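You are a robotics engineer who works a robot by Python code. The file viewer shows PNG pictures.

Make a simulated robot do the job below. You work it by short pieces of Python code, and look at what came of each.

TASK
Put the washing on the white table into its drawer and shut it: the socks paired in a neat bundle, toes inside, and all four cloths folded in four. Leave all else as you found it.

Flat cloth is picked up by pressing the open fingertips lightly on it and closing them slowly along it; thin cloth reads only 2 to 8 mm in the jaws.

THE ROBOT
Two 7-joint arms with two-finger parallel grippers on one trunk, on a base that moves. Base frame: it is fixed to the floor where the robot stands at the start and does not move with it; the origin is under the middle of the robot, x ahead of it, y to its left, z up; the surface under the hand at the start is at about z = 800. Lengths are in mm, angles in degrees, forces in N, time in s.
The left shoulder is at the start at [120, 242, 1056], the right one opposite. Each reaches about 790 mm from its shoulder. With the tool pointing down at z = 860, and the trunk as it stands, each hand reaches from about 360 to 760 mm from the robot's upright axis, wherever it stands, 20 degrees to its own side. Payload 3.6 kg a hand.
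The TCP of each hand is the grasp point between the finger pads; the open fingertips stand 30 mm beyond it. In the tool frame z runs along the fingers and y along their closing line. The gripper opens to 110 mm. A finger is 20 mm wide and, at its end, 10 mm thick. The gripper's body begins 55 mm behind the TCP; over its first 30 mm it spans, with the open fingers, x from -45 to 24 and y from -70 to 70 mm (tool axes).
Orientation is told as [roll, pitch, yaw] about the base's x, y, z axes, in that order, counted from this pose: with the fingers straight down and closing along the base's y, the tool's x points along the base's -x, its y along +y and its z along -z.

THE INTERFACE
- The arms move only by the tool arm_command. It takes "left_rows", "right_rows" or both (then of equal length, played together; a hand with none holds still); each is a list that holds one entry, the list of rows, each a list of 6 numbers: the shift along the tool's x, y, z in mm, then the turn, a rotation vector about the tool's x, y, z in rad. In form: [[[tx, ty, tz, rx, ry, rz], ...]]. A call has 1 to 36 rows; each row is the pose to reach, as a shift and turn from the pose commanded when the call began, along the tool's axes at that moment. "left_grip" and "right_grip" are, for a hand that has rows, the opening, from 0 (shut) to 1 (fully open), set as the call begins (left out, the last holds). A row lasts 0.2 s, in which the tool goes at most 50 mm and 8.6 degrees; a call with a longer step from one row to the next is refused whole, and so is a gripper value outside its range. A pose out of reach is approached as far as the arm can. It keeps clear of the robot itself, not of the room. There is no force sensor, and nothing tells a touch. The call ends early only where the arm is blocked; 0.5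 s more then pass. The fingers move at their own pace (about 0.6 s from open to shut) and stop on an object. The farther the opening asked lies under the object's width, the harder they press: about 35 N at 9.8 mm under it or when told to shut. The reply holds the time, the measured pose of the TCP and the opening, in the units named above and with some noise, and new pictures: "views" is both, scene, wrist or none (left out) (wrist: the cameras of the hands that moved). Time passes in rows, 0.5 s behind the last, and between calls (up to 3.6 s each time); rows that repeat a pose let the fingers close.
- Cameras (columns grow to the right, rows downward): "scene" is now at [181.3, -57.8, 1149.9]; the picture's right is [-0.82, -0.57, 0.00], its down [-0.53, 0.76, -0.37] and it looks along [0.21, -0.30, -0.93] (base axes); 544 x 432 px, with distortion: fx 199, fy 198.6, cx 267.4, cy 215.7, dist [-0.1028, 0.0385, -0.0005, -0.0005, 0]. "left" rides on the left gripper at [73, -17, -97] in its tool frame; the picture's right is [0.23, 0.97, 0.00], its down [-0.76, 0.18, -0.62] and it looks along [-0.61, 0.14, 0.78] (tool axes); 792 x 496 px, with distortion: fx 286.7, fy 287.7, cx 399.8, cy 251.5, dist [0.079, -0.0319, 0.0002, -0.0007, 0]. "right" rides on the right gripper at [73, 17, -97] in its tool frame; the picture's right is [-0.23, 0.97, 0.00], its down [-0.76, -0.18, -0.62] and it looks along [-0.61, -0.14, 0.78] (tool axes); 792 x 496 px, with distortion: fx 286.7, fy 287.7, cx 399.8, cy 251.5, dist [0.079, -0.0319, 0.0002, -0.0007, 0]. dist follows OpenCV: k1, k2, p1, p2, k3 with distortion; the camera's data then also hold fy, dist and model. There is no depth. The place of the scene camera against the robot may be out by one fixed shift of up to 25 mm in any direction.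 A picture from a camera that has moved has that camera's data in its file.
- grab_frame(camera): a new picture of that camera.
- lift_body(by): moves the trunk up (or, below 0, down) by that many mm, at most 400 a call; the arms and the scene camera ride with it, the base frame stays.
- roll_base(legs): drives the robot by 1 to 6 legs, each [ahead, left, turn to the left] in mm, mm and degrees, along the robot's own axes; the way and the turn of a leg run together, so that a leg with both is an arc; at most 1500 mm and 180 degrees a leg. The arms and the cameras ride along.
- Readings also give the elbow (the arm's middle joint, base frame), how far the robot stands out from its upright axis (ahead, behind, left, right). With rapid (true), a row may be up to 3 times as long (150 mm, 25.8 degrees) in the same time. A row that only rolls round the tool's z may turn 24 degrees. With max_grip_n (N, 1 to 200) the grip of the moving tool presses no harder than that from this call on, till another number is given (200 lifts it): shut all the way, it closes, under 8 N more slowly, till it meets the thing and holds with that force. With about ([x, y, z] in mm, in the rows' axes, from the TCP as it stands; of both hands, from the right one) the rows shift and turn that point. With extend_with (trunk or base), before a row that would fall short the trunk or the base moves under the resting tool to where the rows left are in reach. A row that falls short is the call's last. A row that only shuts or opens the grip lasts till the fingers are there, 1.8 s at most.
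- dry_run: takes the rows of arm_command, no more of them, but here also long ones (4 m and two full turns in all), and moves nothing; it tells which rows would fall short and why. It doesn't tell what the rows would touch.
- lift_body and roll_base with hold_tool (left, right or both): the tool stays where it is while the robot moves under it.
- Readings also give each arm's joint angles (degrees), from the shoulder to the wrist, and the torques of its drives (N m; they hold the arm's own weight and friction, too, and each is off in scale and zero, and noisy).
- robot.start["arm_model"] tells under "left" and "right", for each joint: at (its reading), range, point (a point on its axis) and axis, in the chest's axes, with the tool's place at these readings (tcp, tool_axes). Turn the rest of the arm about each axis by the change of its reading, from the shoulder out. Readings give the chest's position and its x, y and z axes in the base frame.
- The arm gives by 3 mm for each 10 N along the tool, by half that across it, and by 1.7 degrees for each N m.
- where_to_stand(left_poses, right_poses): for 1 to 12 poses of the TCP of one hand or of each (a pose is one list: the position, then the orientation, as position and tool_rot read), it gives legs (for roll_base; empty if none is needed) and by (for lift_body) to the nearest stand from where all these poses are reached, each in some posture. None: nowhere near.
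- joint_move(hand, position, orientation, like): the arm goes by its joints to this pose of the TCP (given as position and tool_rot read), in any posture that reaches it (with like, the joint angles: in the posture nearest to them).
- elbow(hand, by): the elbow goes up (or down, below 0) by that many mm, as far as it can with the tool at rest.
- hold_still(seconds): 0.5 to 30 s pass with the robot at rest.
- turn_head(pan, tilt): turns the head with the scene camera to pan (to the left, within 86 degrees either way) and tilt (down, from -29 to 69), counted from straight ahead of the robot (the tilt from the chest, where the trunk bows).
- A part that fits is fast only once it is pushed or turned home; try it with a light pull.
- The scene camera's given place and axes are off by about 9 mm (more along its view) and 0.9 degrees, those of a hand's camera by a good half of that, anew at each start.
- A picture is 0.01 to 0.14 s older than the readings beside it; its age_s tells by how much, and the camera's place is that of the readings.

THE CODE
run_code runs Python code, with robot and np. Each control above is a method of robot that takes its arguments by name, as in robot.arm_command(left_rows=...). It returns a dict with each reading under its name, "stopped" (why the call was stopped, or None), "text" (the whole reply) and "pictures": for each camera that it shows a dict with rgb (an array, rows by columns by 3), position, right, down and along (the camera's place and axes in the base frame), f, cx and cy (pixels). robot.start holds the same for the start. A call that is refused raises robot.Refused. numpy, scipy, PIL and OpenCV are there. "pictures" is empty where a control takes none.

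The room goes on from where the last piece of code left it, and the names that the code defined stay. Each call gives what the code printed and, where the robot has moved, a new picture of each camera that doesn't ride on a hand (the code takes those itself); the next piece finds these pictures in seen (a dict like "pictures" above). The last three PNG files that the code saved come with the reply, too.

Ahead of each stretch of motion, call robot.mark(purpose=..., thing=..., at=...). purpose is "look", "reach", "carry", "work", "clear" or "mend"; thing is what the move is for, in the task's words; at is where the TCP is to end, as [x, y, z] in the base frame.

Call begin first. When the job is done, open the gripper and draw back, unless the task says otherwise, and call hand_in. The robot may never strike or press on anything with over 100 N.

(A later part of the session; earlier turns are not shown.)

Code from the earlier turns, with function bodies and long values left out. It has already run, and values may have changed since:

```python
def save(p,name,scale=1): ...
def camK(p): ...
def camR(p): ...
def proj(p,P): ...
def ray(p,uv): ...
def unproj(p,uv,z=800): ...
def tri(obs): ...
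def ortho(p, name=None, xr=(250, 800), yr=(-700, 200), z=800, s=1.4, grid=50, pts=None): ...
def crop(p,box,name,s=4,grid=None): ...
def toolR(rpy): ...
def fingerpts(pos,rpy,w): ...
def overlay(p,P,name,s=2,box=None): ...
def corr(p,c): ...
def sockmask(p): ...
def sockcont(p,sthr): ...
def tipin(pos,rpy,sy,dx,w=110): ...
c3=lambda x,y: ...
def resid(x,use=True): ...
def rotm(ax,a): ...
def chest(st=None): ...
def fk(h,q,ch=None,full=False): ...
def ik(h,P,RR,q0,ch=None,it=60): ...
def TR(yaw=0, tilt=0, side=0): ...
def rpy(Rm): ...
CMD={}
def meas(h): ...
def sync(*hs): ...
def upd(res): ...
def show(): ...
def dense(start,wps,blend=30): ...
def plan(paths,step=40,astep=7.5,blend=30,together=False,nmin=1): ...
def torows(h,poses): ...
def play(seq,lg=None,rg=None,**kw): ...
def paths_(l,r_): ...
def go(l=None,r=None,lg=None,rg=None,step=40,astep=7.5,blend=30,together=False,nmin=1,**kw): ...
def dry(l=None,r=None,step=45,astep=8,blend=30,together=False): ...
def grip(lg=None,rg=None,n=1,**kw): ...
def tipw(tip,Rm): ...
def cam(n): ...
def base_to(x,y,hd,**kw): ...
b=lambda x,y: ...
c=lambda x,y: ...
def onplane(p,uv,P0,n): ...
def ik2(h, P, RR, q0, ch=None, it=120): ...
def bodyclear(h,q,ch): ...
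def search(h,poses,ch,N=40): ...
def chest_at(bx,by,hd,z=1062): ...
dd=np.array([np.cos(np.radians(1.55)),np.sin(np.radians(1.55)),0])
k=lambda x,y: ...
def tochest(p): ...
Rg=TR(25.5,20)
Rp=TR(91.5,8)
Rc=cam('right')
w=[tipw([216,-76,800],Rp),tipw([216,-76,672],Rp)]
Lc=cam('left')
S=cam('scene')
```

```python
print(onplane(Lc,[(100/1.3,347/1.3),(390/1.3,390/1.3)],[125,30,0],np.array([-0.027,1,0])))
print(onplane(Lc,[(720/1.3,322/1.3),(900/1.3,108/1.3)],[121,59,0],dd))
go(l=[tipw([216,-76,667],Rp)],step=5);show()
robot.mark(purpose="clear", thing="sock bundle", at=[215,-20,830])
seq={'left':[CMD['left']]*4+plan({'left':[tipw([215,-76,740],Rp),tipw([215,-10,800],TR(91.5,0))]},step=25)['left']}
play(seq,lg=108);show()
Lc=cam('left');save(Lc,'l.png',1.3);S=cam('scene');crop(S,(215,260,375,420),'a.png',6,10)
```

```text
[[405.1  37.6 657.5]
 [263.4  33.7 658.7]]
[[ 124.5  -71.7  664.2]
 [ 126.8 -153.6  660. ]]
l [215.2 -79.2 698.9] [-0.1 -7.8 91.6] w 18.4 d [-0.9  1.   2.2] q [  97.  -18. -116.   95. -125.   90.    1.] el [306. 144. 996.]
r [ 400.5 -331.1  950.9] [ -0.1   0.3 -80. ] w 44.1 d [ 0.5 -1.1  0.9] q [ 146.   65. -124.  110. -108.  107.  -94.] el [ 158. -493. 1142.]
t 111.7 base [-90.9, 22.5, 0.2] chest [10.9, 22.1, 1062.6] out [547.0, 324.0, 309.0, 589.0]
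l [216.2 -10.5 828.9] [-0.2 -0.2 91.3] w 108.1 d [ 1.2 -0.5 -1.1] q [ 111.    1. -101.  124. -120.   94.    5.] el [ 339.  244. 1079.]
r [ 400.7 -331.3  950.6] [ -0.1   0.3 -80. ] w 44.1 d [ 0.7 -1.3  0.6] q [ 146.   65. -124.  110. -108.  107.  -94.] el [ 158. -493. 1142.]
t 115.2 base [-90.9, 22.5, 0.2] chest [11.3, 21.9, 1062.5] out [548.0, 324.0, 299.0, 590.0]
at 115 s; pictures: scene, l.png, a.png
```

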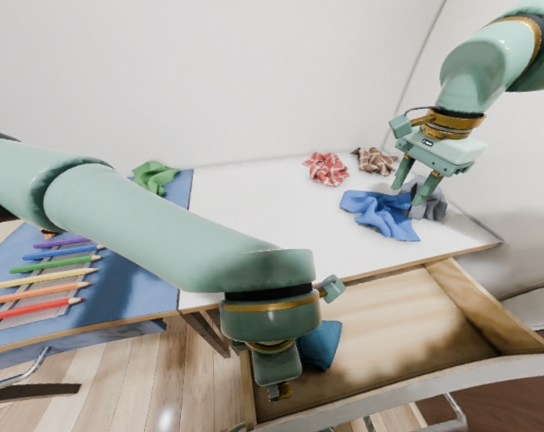

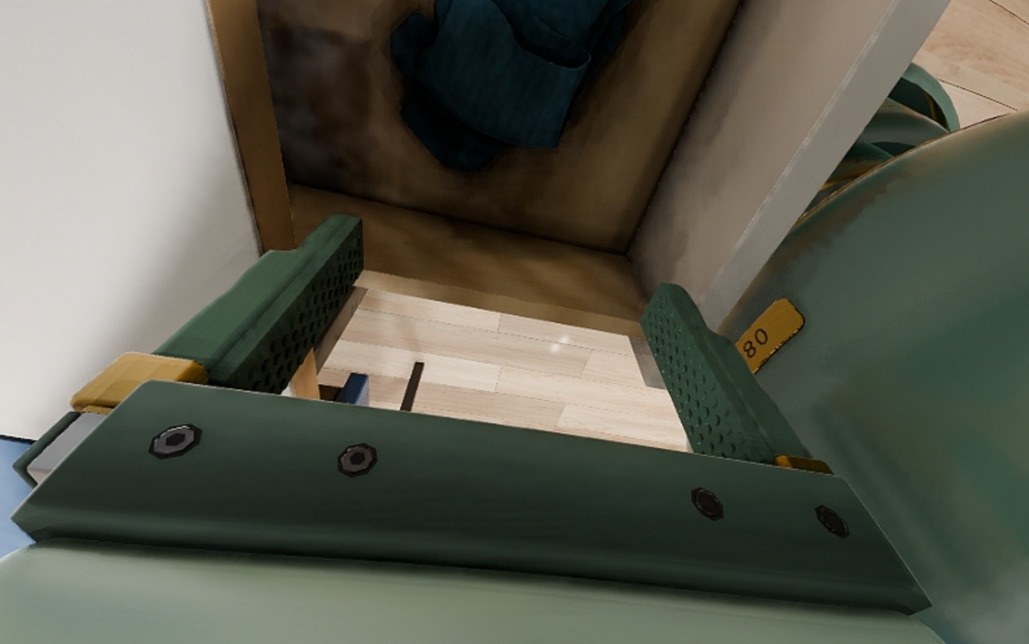

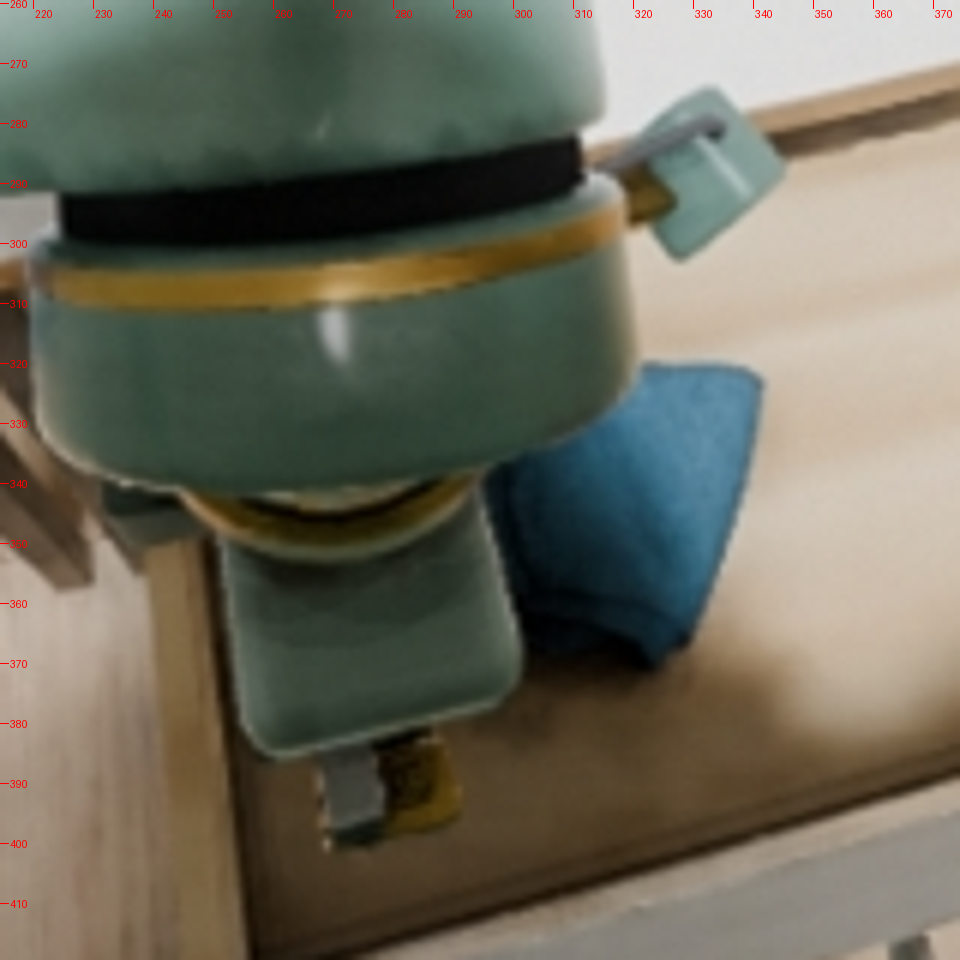

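```python
show()
def bright(p,gam=0.5):
    q=dict(p);q['rgb']=(255*(np.asarray(p['rgb'])/255.)**gam).astype(np.uint8);return q
Lc=cam('left');S=cam('scene')
crop(bright(Lc,0.45),(260,0,520,200),'a.png',4.5,20)
ortho(bright(Lc,0.45),'l.png',xr=(110,330),yr=(-220,60),z=672,s=3.5,grid=25)
ortho(bright(S,0.6),'s.png',xr=(110,330),yr=(-220,60),z=675,s=3.5,grid=25)
```

```text
l [216.2 -10.5 828.9] [-0.2 -0.2 91.3] w 108.1 d [ 1.2 -0.5 -1.1] q [ 111.    1. -101.  124. -120.   94.    5.] el [ 339.  244. 1079.]
r [ 400.7 -331.3  950.6] [ -0.1   0.3 -80. ] w 44.1 d [ 0.7 -1.3  0.6] q [ 146.   65. -124.  110. -108.  107.  -94.] el [ 158. -493. 1142.]
t 115.2 base [-90.9, 22.5, 0.2] chest [11.3, 21.9, 1062.5] out [548.0, 324.0, 299.0, 590.0]
at 115 s; pictures: a.png, l.png, s.png
```

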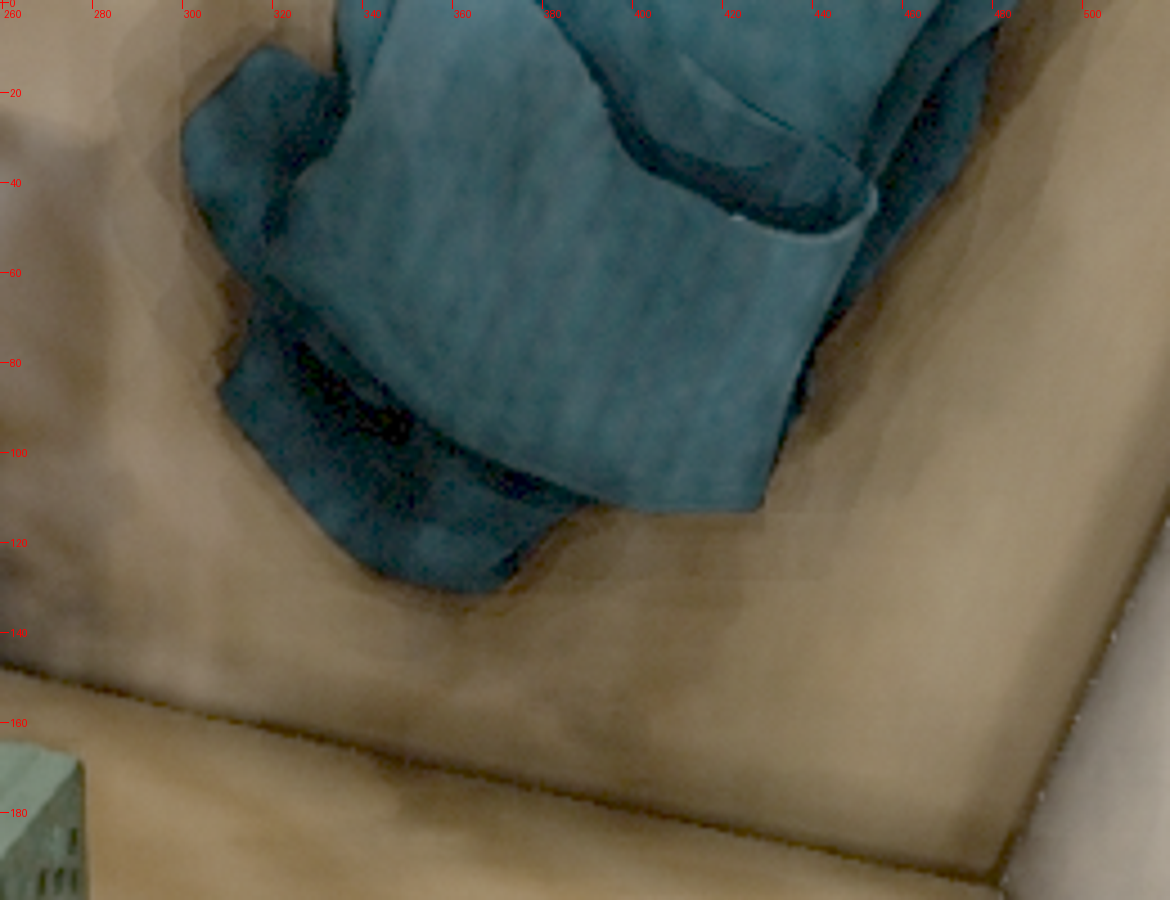

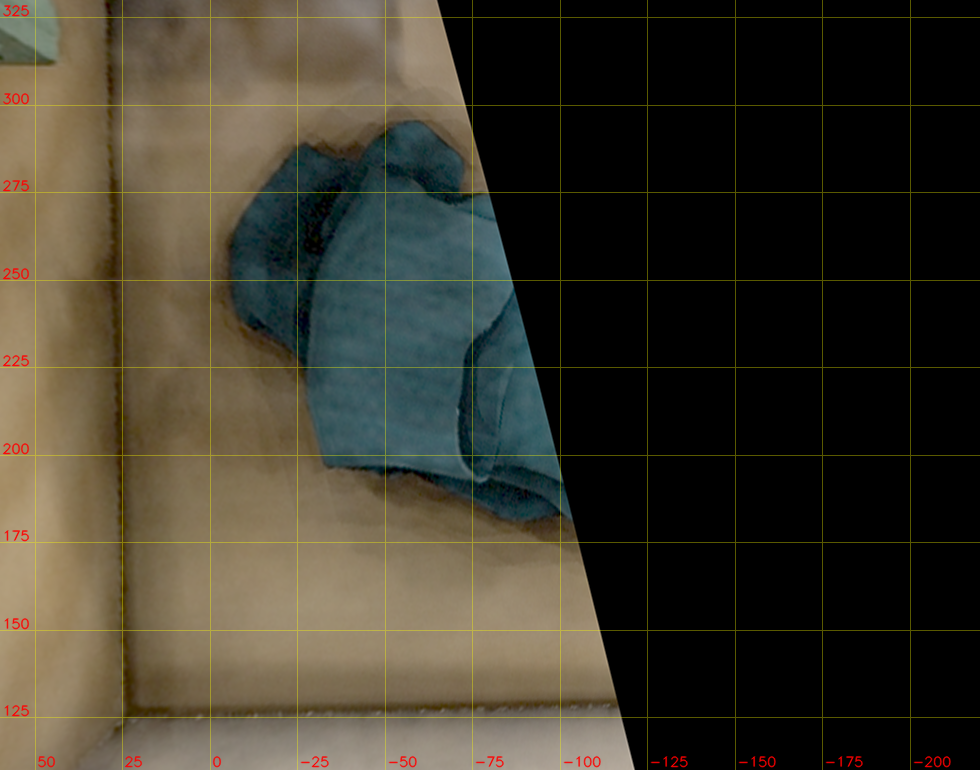

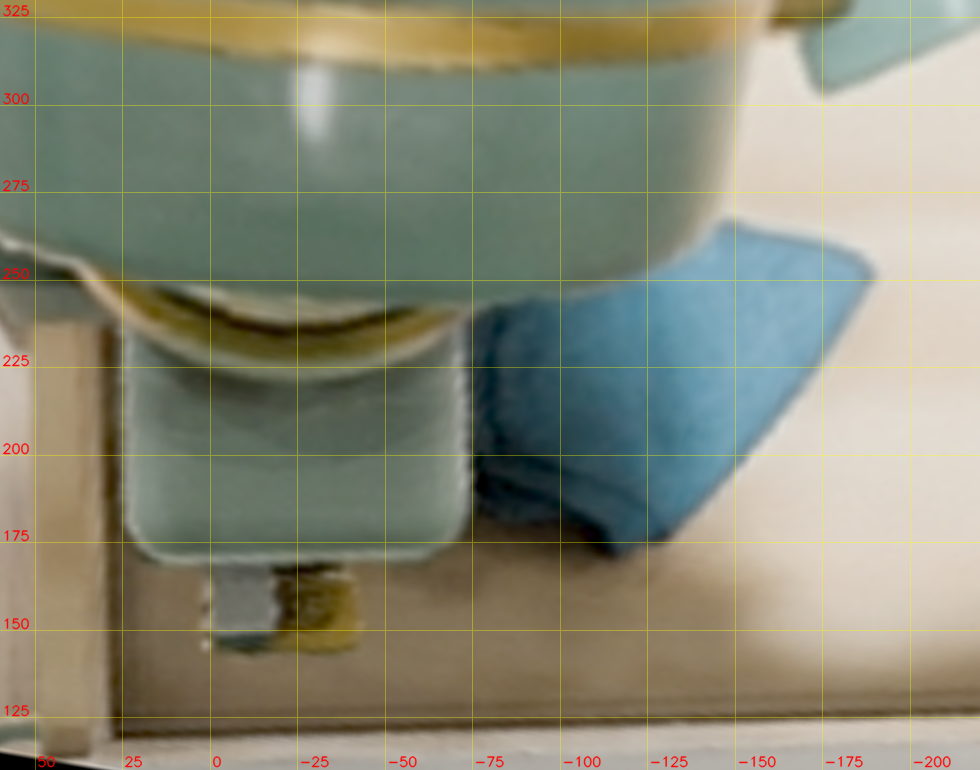

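```python
robot.mark(purpose="mend", thing="socks' outer cuff", at=[250,-17,700])
Rg=TR(1.5,8)
w=[tipw([250,-18,790],TR(45,4)),tipw([250,-18,745],Rg)]
t=dry(l=w+[tipw([254,-17,669],Rg)])
if 'every row' in t:
    go(l=w,lg=34,astep=8.2);show()
    Lc=cam('left');crop(bright(Lc,0.45),(200,0,600,300),'a.png',3,20)
    ortho(bright(Lc,0.45),'l.png',xr=(130,350),yr=(-220,60),z=674,s=3.5,grid=25)
```

```text
14 rows: every row is in reach
l [245.1 -17.3 775.1] [-0.1 -8.1  1.4] w 51.4 d [-0.7  0.8  0.4] q [ 118.   -7. -117.  119. -122.   76.  -73.] el [ 330.  201. 1110.]
r [ 400.6 -331.1  950.8] [ -0.1   0.3 -80. ] w 44.1 d [ 0.6 -1.1  0.8] q [ 146.   65. -124.  110. -108.  107.  -94.] el [ 161. -494. 1142.]
t 118.1 base [-90.9, 22.5, 0.2] chest [10.0, 22.2, 1063.8] out [547.0, 324.0, 301.0, 589.0]
at 118 s; pictures: scene, a.png, l.png
```

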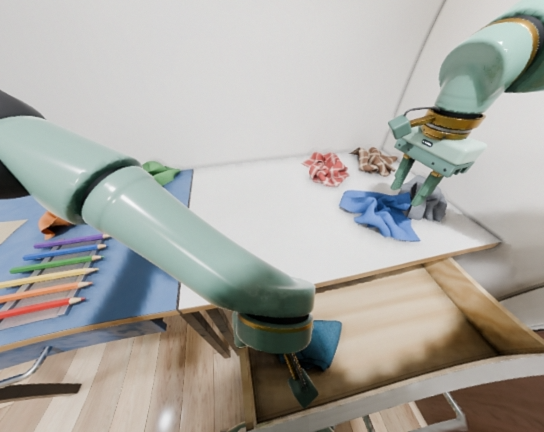

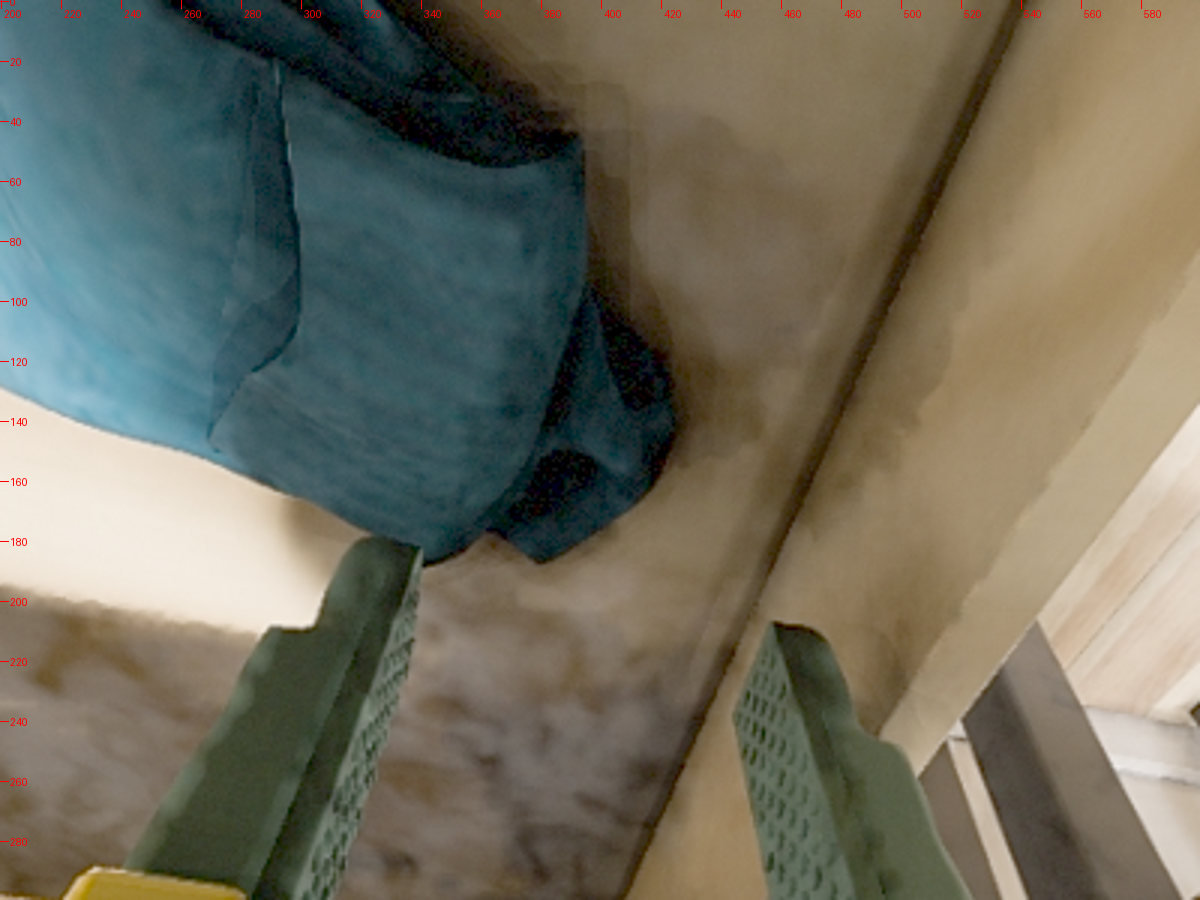

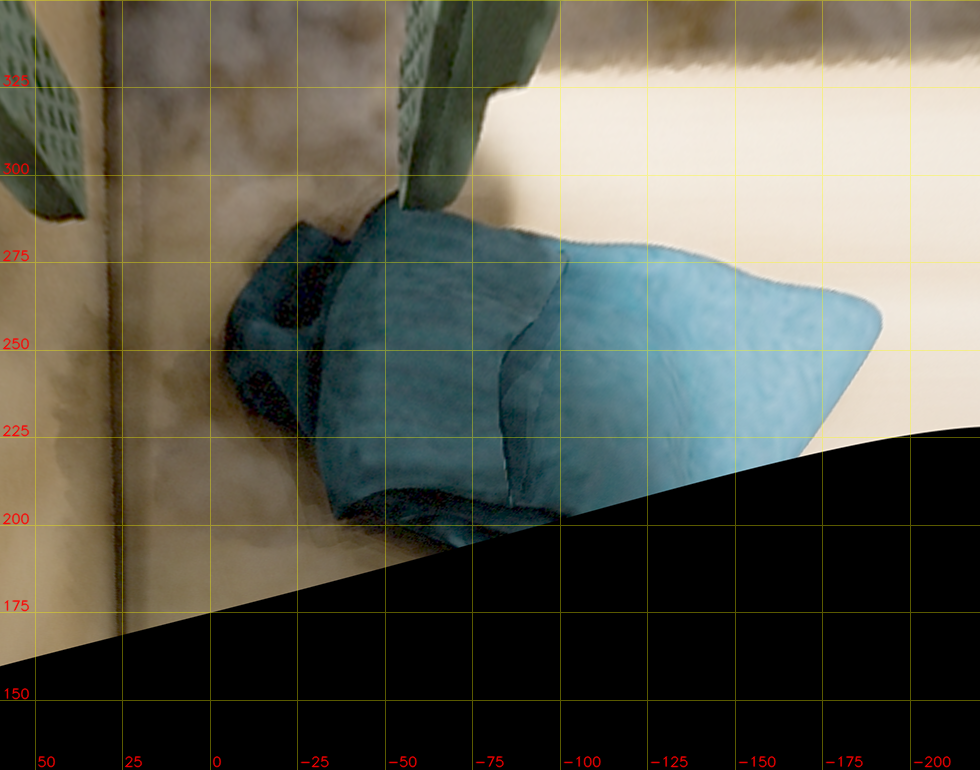

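```python
go(l=[tipw([252,-11,705],Rg),tipw([253,-11,669.5],Rg)],lg=28,max_grip_n=60,step=[18,10],blend=10);show()
grip(lg=0,max_grip_n=25);show()
go(l=[tipw([250,-8,690],Rg),tipw([246,-16,716],Rg)],step=12);show()
Lc=cam('left');crop(bright(Lc,0.45),(200,0,600,300),'a.png',3,20)
```

```text
l [249.   -9.4 701.2] [-0.3 -7.9  1.5] w 28.7 d [0.2 1.7 2. ] q [ 110.   -8. -126.  114. -131.   71.  -69.] el [ 334.  200. 1061.]
r [ 400.5 -331.   950.9] [ -0.1   0.3 -80. ] w 44.1 d [ 0.5 -1.   0.9] q [ 146.   65. -124.  110. -108.  107.  -94.] el [ 161. -494. 1142.]
t 120.5 base [-90.9, 22.5, 0.2] chest [9.8, 22.3, 1063.9] out [547.0, 324.0, 302.0, 589.0]
l [247.7  -8.8 701.6] [ 0.  -7.9  1.4] w 2.8 d [-1.1  2.3  2.4] q [ 109.   -8. -126.  114. -130.   71.  -69.] el [ 335.  197. 1058.]
r [ 400.6 -331.1  950.7] [ -0.1   0.3 -80. ] w 44.1 d [ 0.6 -1.1  0.7] q [ 146.   65. -124.  110. -108.  107.  -94.] el [ 161. -494. 1142.]
t 122.1 base [-90.9, 22.5, 0.2] chest [9.9, 22.2, 1063.8] out [547.0, 324.0, 302.0, 589.0]
l [241.5 -16.6 746.9] [ 0.1 -8.   1.3] w 2.8 d [-0.3 -0.5  1.2] q [ 115.   -8. -121.  118. -125.   74.  -70.] el [ 331.  197. 1091.]
r [ 400.8 -331.1  950.7] [ -0.1   0.3 -80. ] w 44.1 d [ 0.8 -1.1  0.7] q [ 146.   65. -124.  110. -108.  107.  -94.] el [ 161. -494. 1142.]
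t 123.6 base [-90.9, 22.5, 0.2] chest [10.1, 22.3, 1063.8] out [548.0, 324.0, 302.0, 589.0]
at 124 s; pictures: scene, a.png
```

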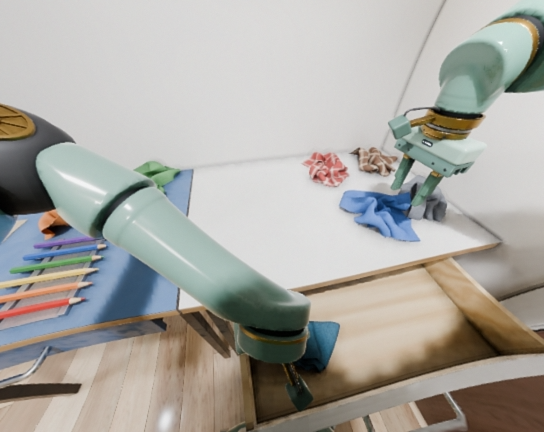

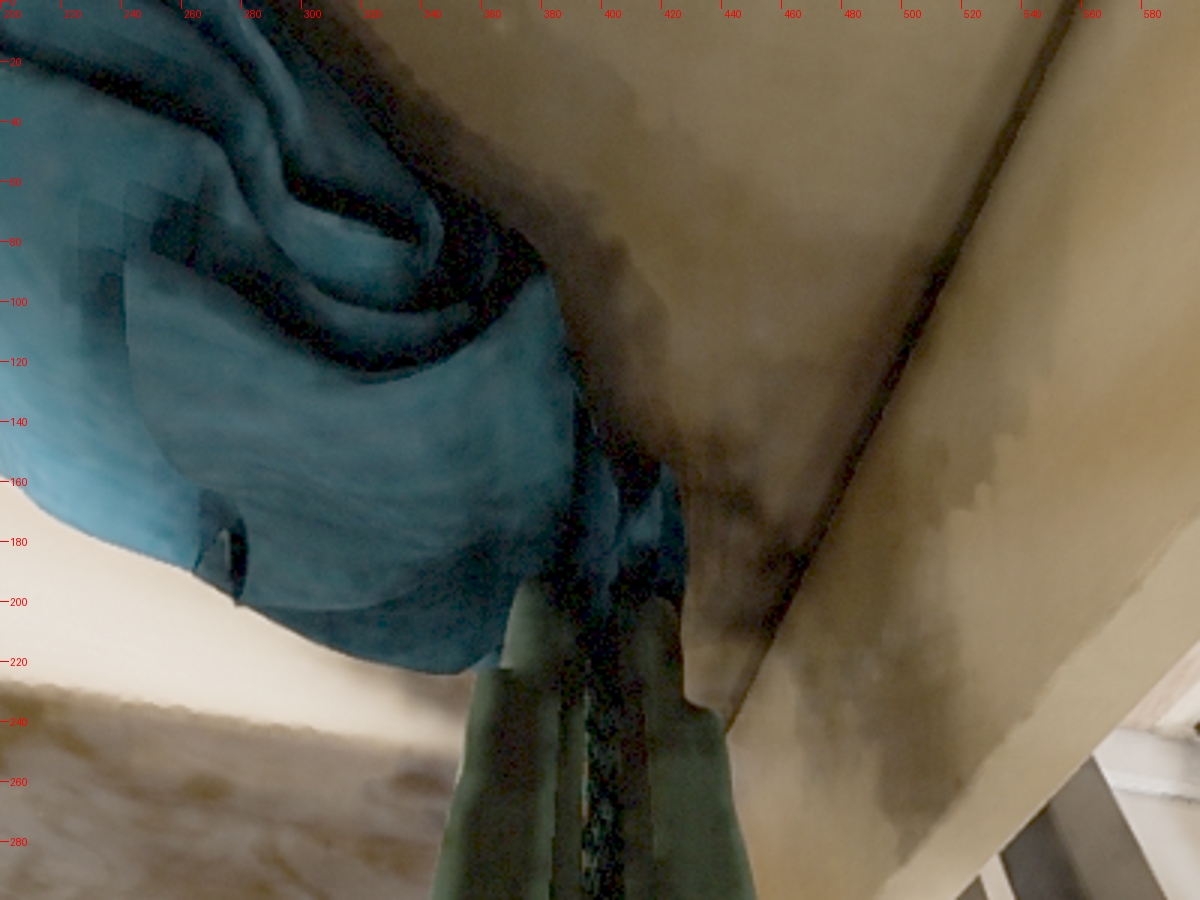

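```python
w=[tipw([244,-36,724],TR(1.5,7,6)),tipw([240,-58,719],TR(1.5,6,12)),tipw([238,-72,709],TR(1.5,6,15))]
print(w[-1][1][:,2])
t=dry(l=w+[tipw([236,-110,703],TR(1.5,6,0))],step=12)
go(l=w,step=12);show()
Lc=cam('left');crop(bright(Lc,0.5),(200,0,600,300),'a.png',3,20)
S=cam('scene');crop(bright(S,0.6),(235,280,375,410),'s.png',6,10)
```

```text
[ 0.1  0.3 -1. ]
10 rows: every row is in reach
l [234.2 -81.  737.7] [15.2 -5.8 -0.2] w 2.8 d [-0.9 -1.2 -0.1] q [ 106.  -24. -116.   92. -120.   97.  -93.] el [ 303.  117. 1047.]
r [ 400.8 -331.1  950.8] [ -0.1   0.3 -79.9] w 44.1 d [ 0.8 -1.1  0.8] q [ 146.   65. -124.  110. -108.  106.  -94.] el [ 161. -494. 1142.]
t 125.6 base [-90.9, 22.5, 0.2] chest [10.8, 21.8, 1065.3] out [548.0, 324.0, 312.0, 589.0]
at 126 s; pictures: scene, a.png, s.png
```

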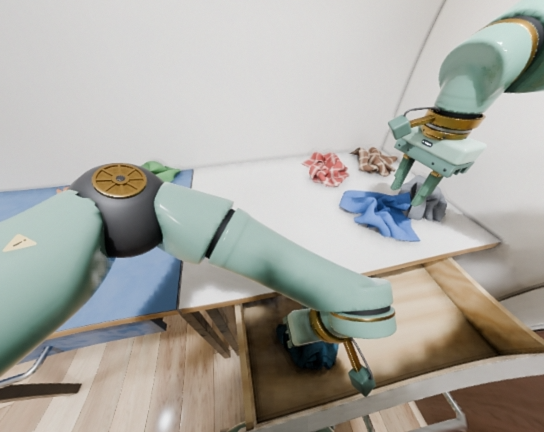

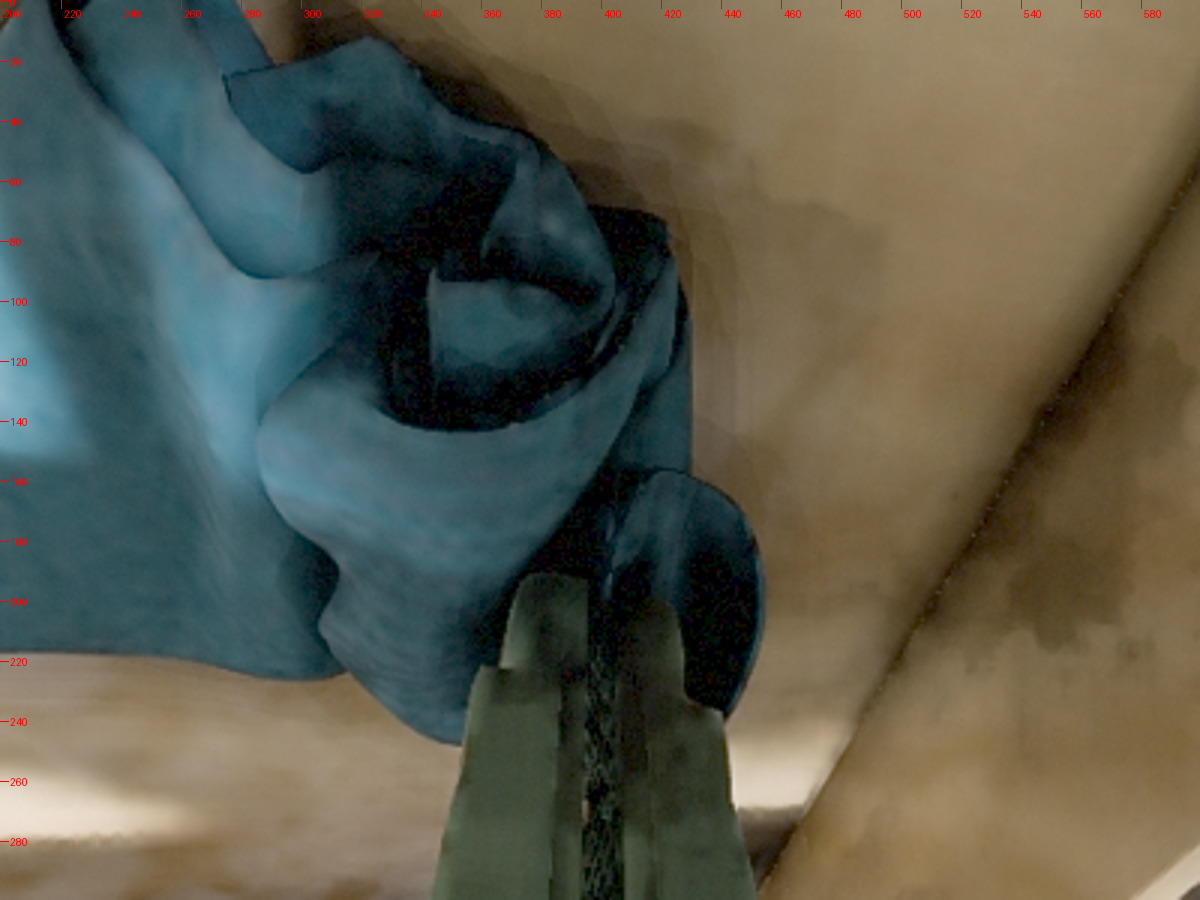

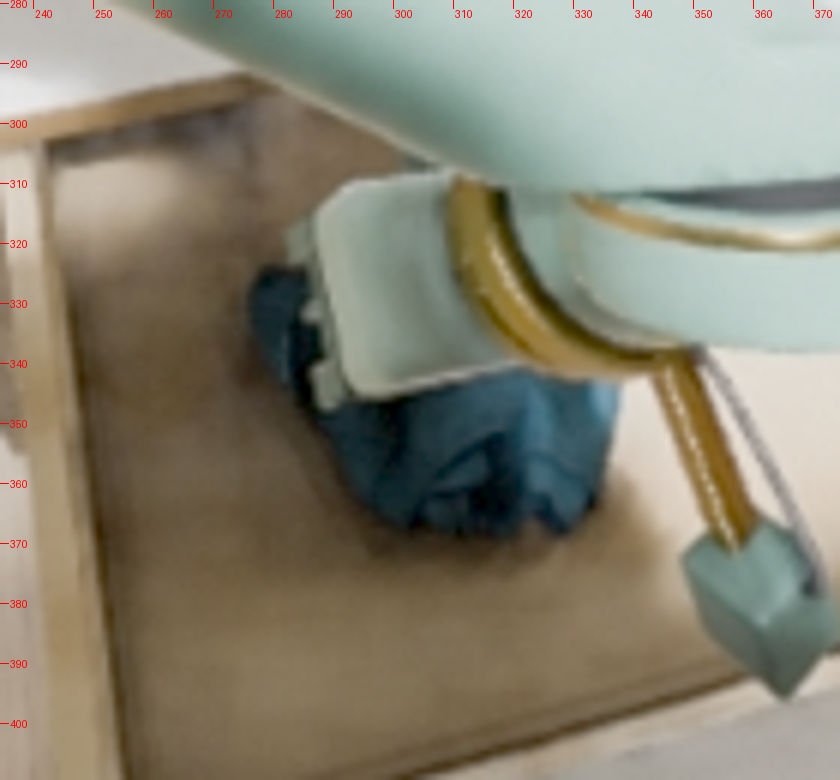

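```python
w1=[tipw([234,-100,709],TR(1.5,6,4))]
w2=[tipw([232,-122,709],TR(1.5,5,-4)),tipw([230,-150,706],TR(1.5,4,-10)),tipw([232,-140,760],TR(1.5,4,-10)),tipw([240,-95,800],TR(1.5,0,-5))]
t=dry(l=w1+w2,step=15)
if 'every row' in t:
    go(l=w1,step=12);show()
    Lc=cam('left');crop(bright(Lc,0.5),(200,0,600,300),'a.png',3,20)
    S=cam('scene');crop(bright(S,0.6),(235,280,375,410),'s.png',6,10)
```

```text
13 rows: every row is in reach
l [ 229.9 -101.7  739.3] [ 4.1 -6.   1.3] w 2.5 d [-1.   0.5  0.5] q [ 101.  -19. -111.   97. -129.   93.  -87.] el [ 311.  136. 1023.]
r [ 400.7 -331.1  950.7] [ -0.1   0.3 -80. ] w 44.1 d [ 0.7 -1.1  0.7] q [ 146.   65. -124.  110. -108.  107.  -94.] el [ 161. -494. 1142.]
t 126.6 base [-90.9, 22.5, 0.2] chest [10.9, 21.8, 1064.9] out [548.0, 324.0, 309.0, 589.0]
at 127 s; pictures: scene, a.png, s.png
```

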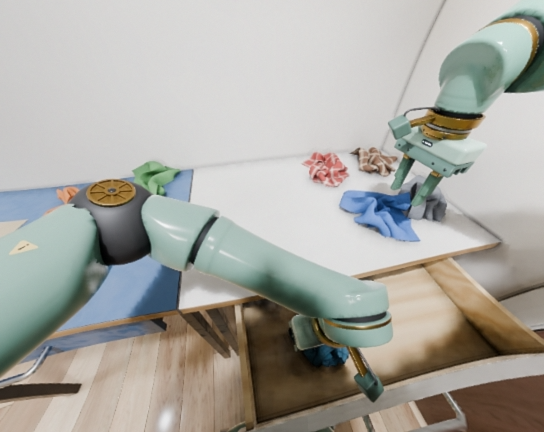

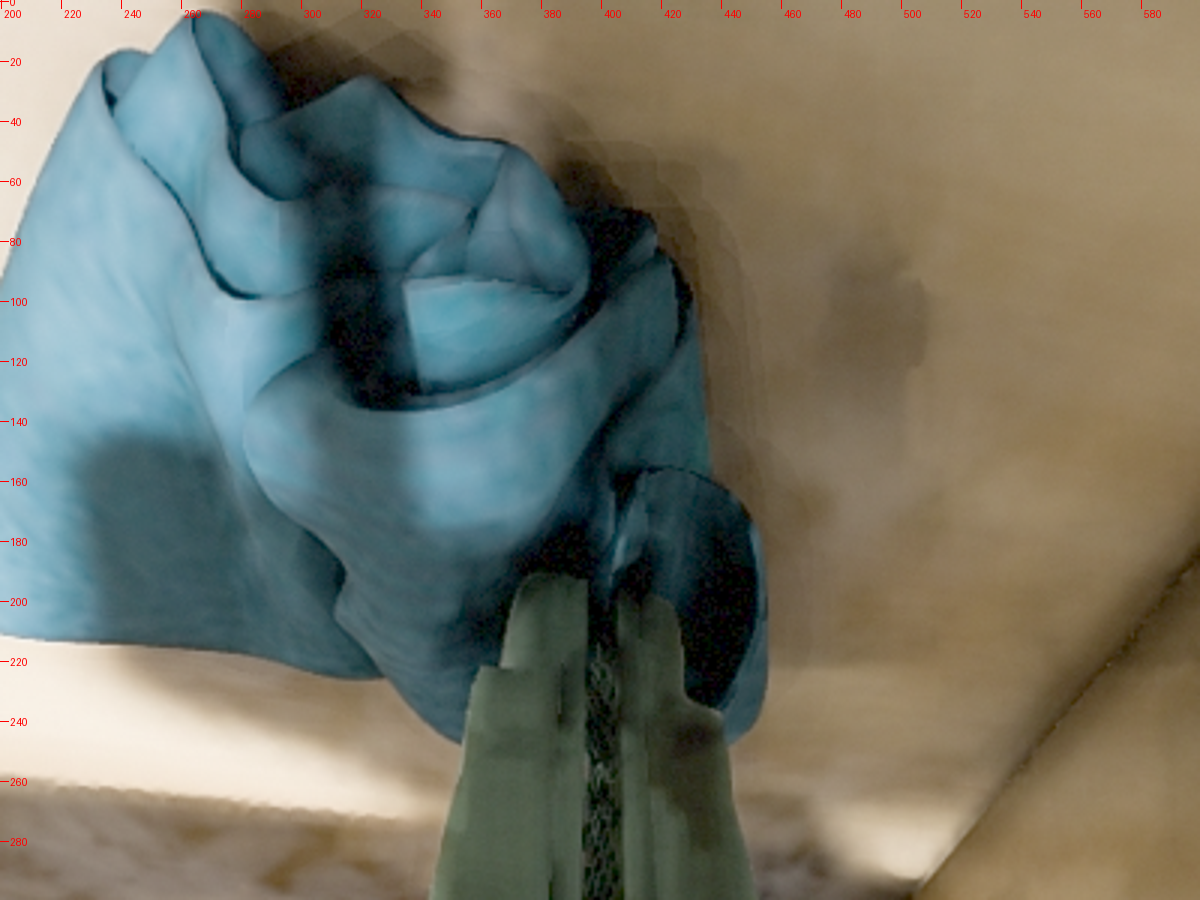

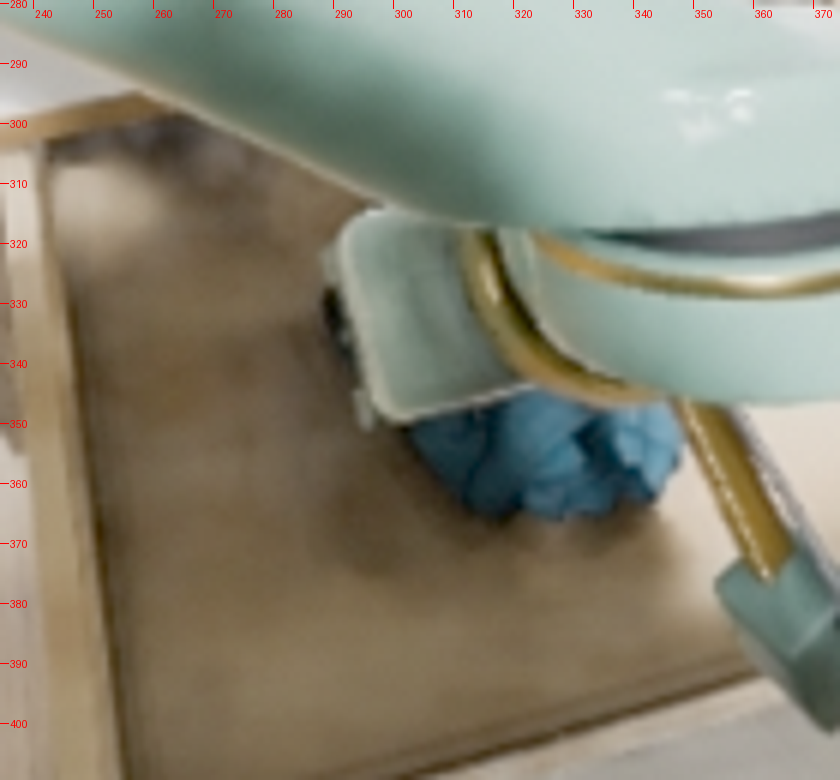

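```python
go(l=[tipw([234,-106,697],TR(1.5,6,2))],step=8);show()
w2=[tipw([233,-122,701],TR(1.5,5,-3)),tipw([232,-138,707],TR(1.5,4,-8)),tipw([236,-134,760],TR(1.5,4,-8)),tipw([255,-105,790],TR(1.5,0,-3))]
seq={'left':[CMD['left']]*2+plan({'left':w2},step=[10,10,22,25],blend=10)['left']}
play(seq,lg=16,max_grip_n=100);show()
Lc=cam('left');crop(bright(Lc,0.55),(200,0,600,300),'a.png',3,20)
S=cam('scene');crop(bright(S,0.6),(235,280,375,410),'s.png',6,10)
```

```text
l [ 229.9 -106.1  727.6] [ 2.3 -6.1  1.4] w 2.5 d [-1.   1.   0.8] q [  99.  -19. -112.   96. -130.   90.  -86.] el [ 312.  136. 1013.]
r [ 400.7 -331.1  950.7] [ -0.1   0.3 -80. ] w 44.1 d [ 0.7 -1.1  0.7] q [ 146.   65. -124.  110. -108.  107.  -94.] el [ 161. -494. 1142.]
t 127.5 base [-90.9, 22.5, 0.2] chest [10.9, 21.8, 1064.9] out [547.0, 324.0, 309.0, 589.0]
l [ 253.  -103.3  820.3] [-3.   0.2  1.7] w 15.8 d [-2.   0.1  0.3] q [ 107.  -10.  -99.  101. -120.   93.  -95.] el [ 327.  184. 1057.]
r [ 400.7 -331.2  950.7] [ -0.1   0.3 -80. ] w 44.1 d [ 0.7 -1.2  0.7] q [ 146.   65. -124.  110. -108.  107.  -94.] el [ 161. -494. 1142.]
t 130.3 base [-90.9, 22.5, 0.2] chest [10.9, 21.8, 1064.8] out [547.0, 324.0, 304.0, 590.0]
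at 130 s; pictures: scene, a.png, s.png
```

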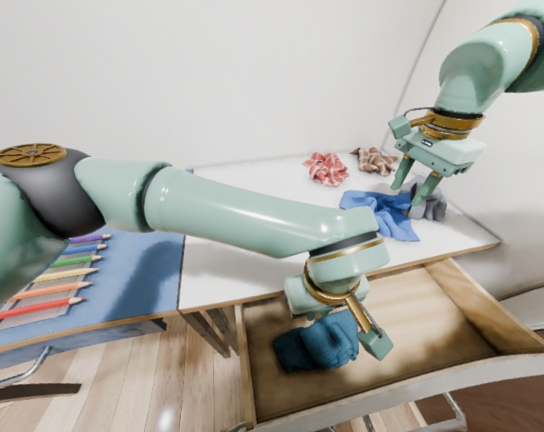

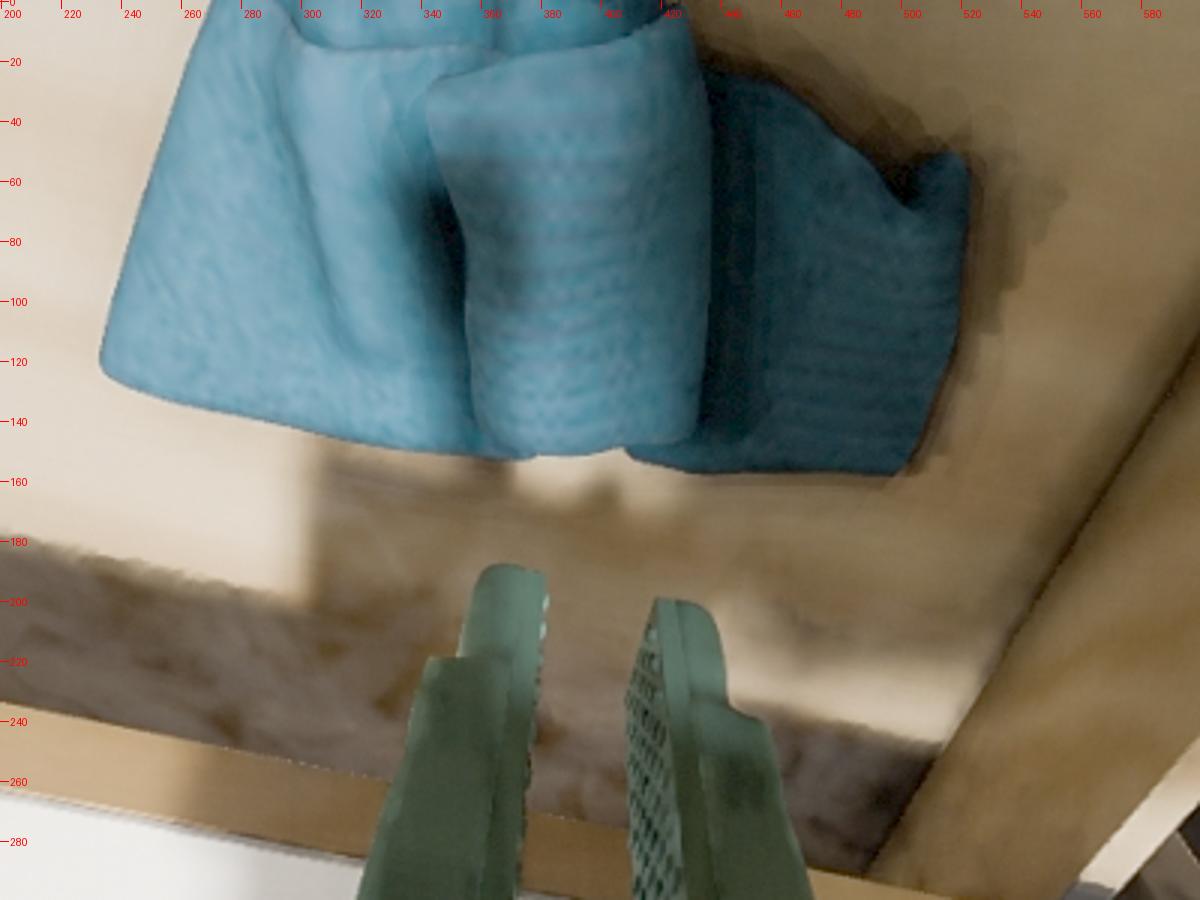

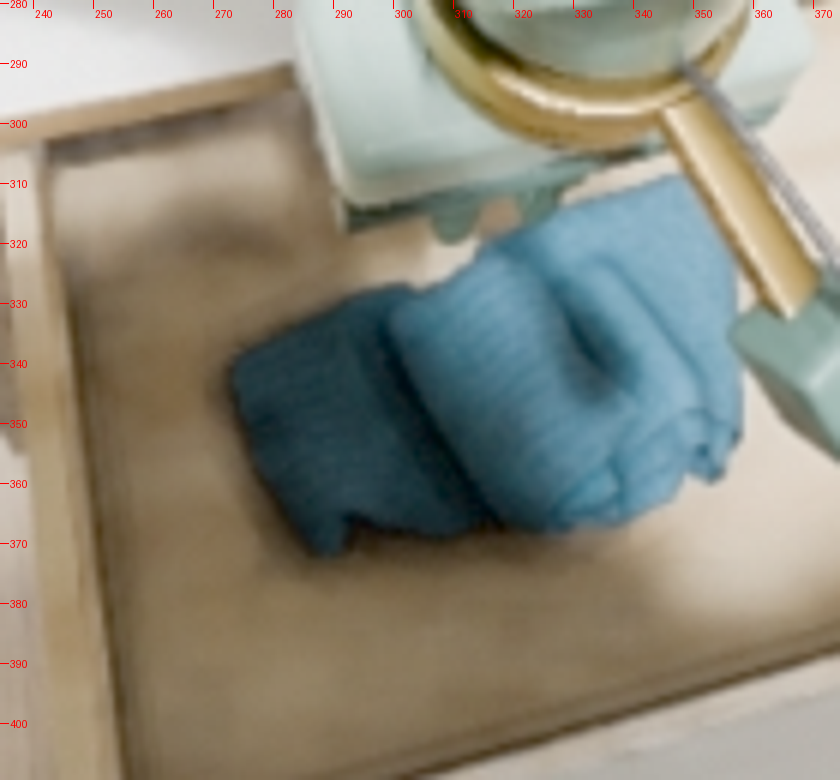

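```python
ortho(bright(S,0.6),'s.png',xr=(110,350),yr=(-300,60),z=676,s=3,grid=25)
robot.mark(purpose="mend", thing="sock bundle's heel end", at=[220,-200,702])
lw=[([270,-60,900],TR(0,0)),([400,130,950],TR(10,0))]
rw=[([330,-300,935],TR(-60,0)),tipw([232,-205,800],TR(-15,0))]
t=dry(l=lw,r=rw,together=True)
if 'every row' in t:
    go(l=lw,r=rw,rg=36,together=True,max_grip_n=100);show()
    Rc=cam('right');crop(bright(Rc,0.6),(200,0,700,300),'a.png',2.5,20)
    ortho(bright(Rc,0.6),'r.png',xr=(110,350),yr=(-300,60),z=676,s=3,grid=25)
```

```text
9 rows: right hand would fall short: row 7, 8, 9 (row 7: joint 4 at its end (1 is at the shoulder); short by 22.0 mm and 5.0 degrees; the last pose is in reach with the trunk moved by 100.0 mm; with extend_with the robot looks for a place from which the rows are in reach)
at 130 s; pictures: scene, s.png
```

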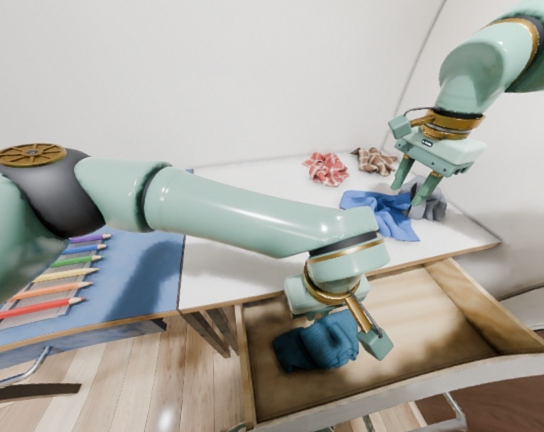

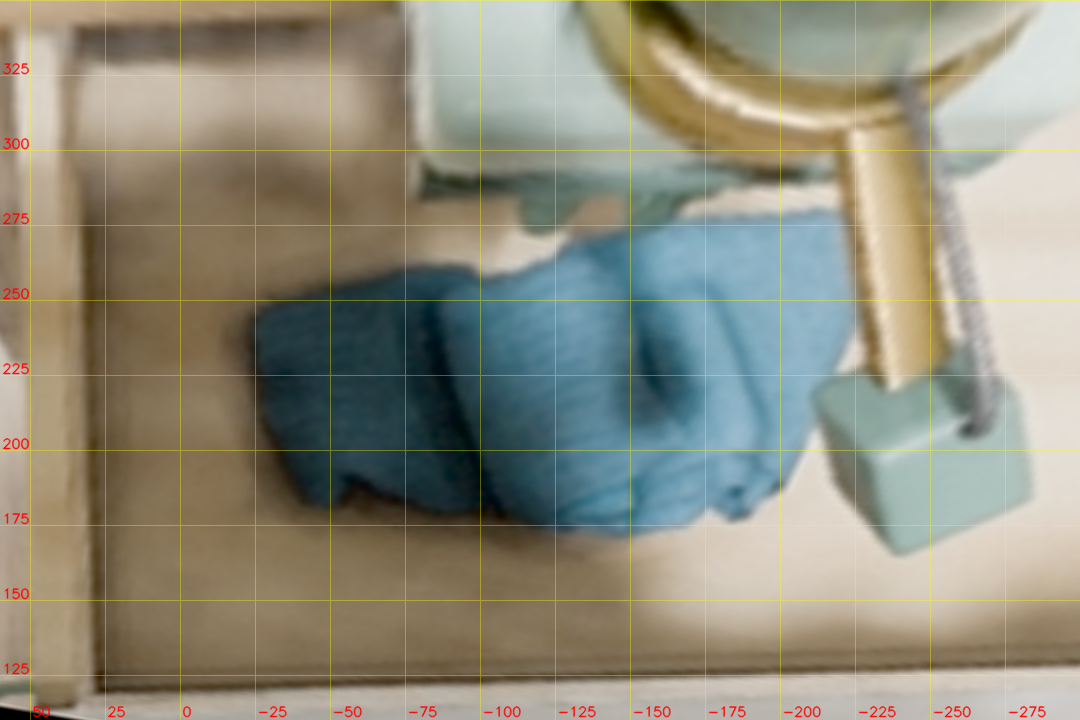

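```python
g=np.array([233,-203,0.]);Rg=TR(-21,-6,8)
rw=[([310,-345,925],TR(-60,0)),tipw([236,-310,810],TR(-30,-4,4)),tipw([230,-255,728],Rg),tipw(g+[0,0,712],Rg)]
lw=[([270,-70,900],TR(0,0)),([330,20,930],TR(4,0)),([385,100,945],TR(8,0)),([400,130,950],TR(10,0))]
arc=[tipw(g+[0,0,668.5],Rg),tipw([232,-188,715],TR(-17,-6,5)),tipw([228,-150,752],TR(-8,-6,0)),tipw([220,-100,766],TR(4,-4,-5)),tipw([212,-55,745],TR(15,0,-10)),tipw([206,-18,696],TR(24,0,-14))]
dry(r=rw+arc,step=25)
t=dry(l=lw,r=rw,together=True)
if 'every row' in t:
    go(l=lw,r=rw,rg=32,together=True,max_grip_n=100);show()
    Rc=cam('right');crop(bright(Rc,0.7),(200,0,700,300),'a.png',2.5,20)
    ortho(bright(Rc,0.7),'r.png',xr=(110,350),yr=(-300,60),z=676,s=3,grid=25,pts=[g+16*Rg[:,1],g-16*Rg[:,1]])
```

```text
27 rows: right hand would fall short: row 10, 18, 19, 20, 21, 22, 23, 24, 25, 26, 27 (row 10: joint 4 at its end (1 is at the shoulder); short by 13.0 mm and 1.0 degrees; the last pose is in reach with the trunk moved by 100.0 mm; with extend_with the robot looks for a place from which the rows are in reach)
11 rows: right hand would fall short: row 8 (row 8: joint 4 at its end (1 is at the shoulder); short by 10.0 mm and 1.0 degrees; another posture of the arm reaches the last pose; with extend_with the robot looks for a place from which the rows are in reach)
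at 130 s; pictures: scene
```

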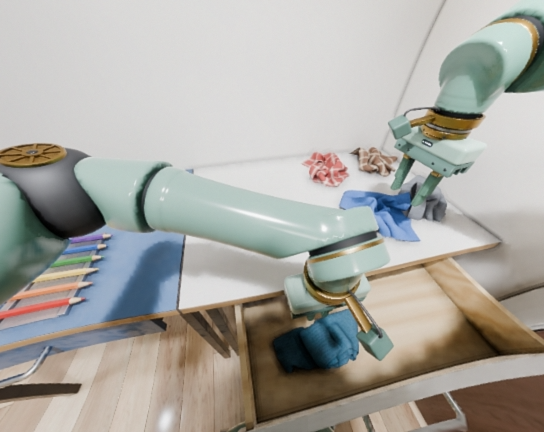

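```python
res=upd(robot.lift_body(by=90,hold_tool='both'));sync();show()
rw=[([300,-300,915],TR(-55,0)),tipw([240,-225,815],TR(-25,-4,4)),tipw(g+[0,0,730],Rg)]
lw=[([275,-50,900],TR(0,0)),([370,90,945],TR(8,0)),([400,130,950],TR(10,0))]
dry(r=rw+arc,step=25)
t=dry(l=lw,r=rw,together=True)
if 'every row' in t:
    go(l=lw,r=rw,rg=32,together=True,max_grip_n=100);show()
    Rc=cam('right');crop(bright(Rc,0.7),(200,0,700,300),'a.png',2.5,20)
    ortho(bright(Rc,0.7),'r.png',xr=(110,350),yr=(-300,60),z=676,s=3,grid=25,pts=[g+16*Rg[:,1],g-16*Rg[:,1]])
```

```text
l [ 254.2 -103.   818.6] [-2.8  0.3  1.7] w 15.8 d [0. 0. 0.] q [  92.  -11. -109.   90. -123.   83.  -99.] el [ 288.  181. 1097.]
r [ 400.6 -329.5  948.9] [ -0.2   0.3 -80. ] w 44.1 d [0. 0. 0.] q [ 125.   61. -124.  103. -107.   90.  -89.] el [ 162. -479. 1208.]
t 132.3 base [-90.9, 22.5, 0.2] chest [-26.0, 21.0, 1153.7] out [548.0, 324.0, 304.0, 577.0]
26 rows: right hand would fall short: row 17, 18, 19, 20, 21, 22, 23, 24, 25, 26 (row 17: the arm would meet the other arm; short by 9.0 mm and 1.0 degrees; another posture of the arm reaches the last pose; with extend_with the robot looks for a place from which the rows are in reach)
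10 rows: every row is in reach
l [397.4 131.4 950.3] [-0.3 -0.3  9.5] w 15.8 d [-2.6  1.4  0.3] q [ 112.   28. -107.  101. -109.   91. -127.] el [ 274.  389. 1202.]
r [ 235.4 -208.4  759.7] [  7.9   5.6 -20.3] w 32.0 d [ 1.  -0.4  0.2] q [  92.   58. -126.  127. -134.   60.  -99.] el [ 176. -473. 1109.]
t 135.6 base [-90.9, 22.5, 0.2] chest [-26.2, 21.2, 1154.2] out [547.0, 324.0, 431.0, 568.0]
at 136 s; pictures: scene, a.png, r.png
```

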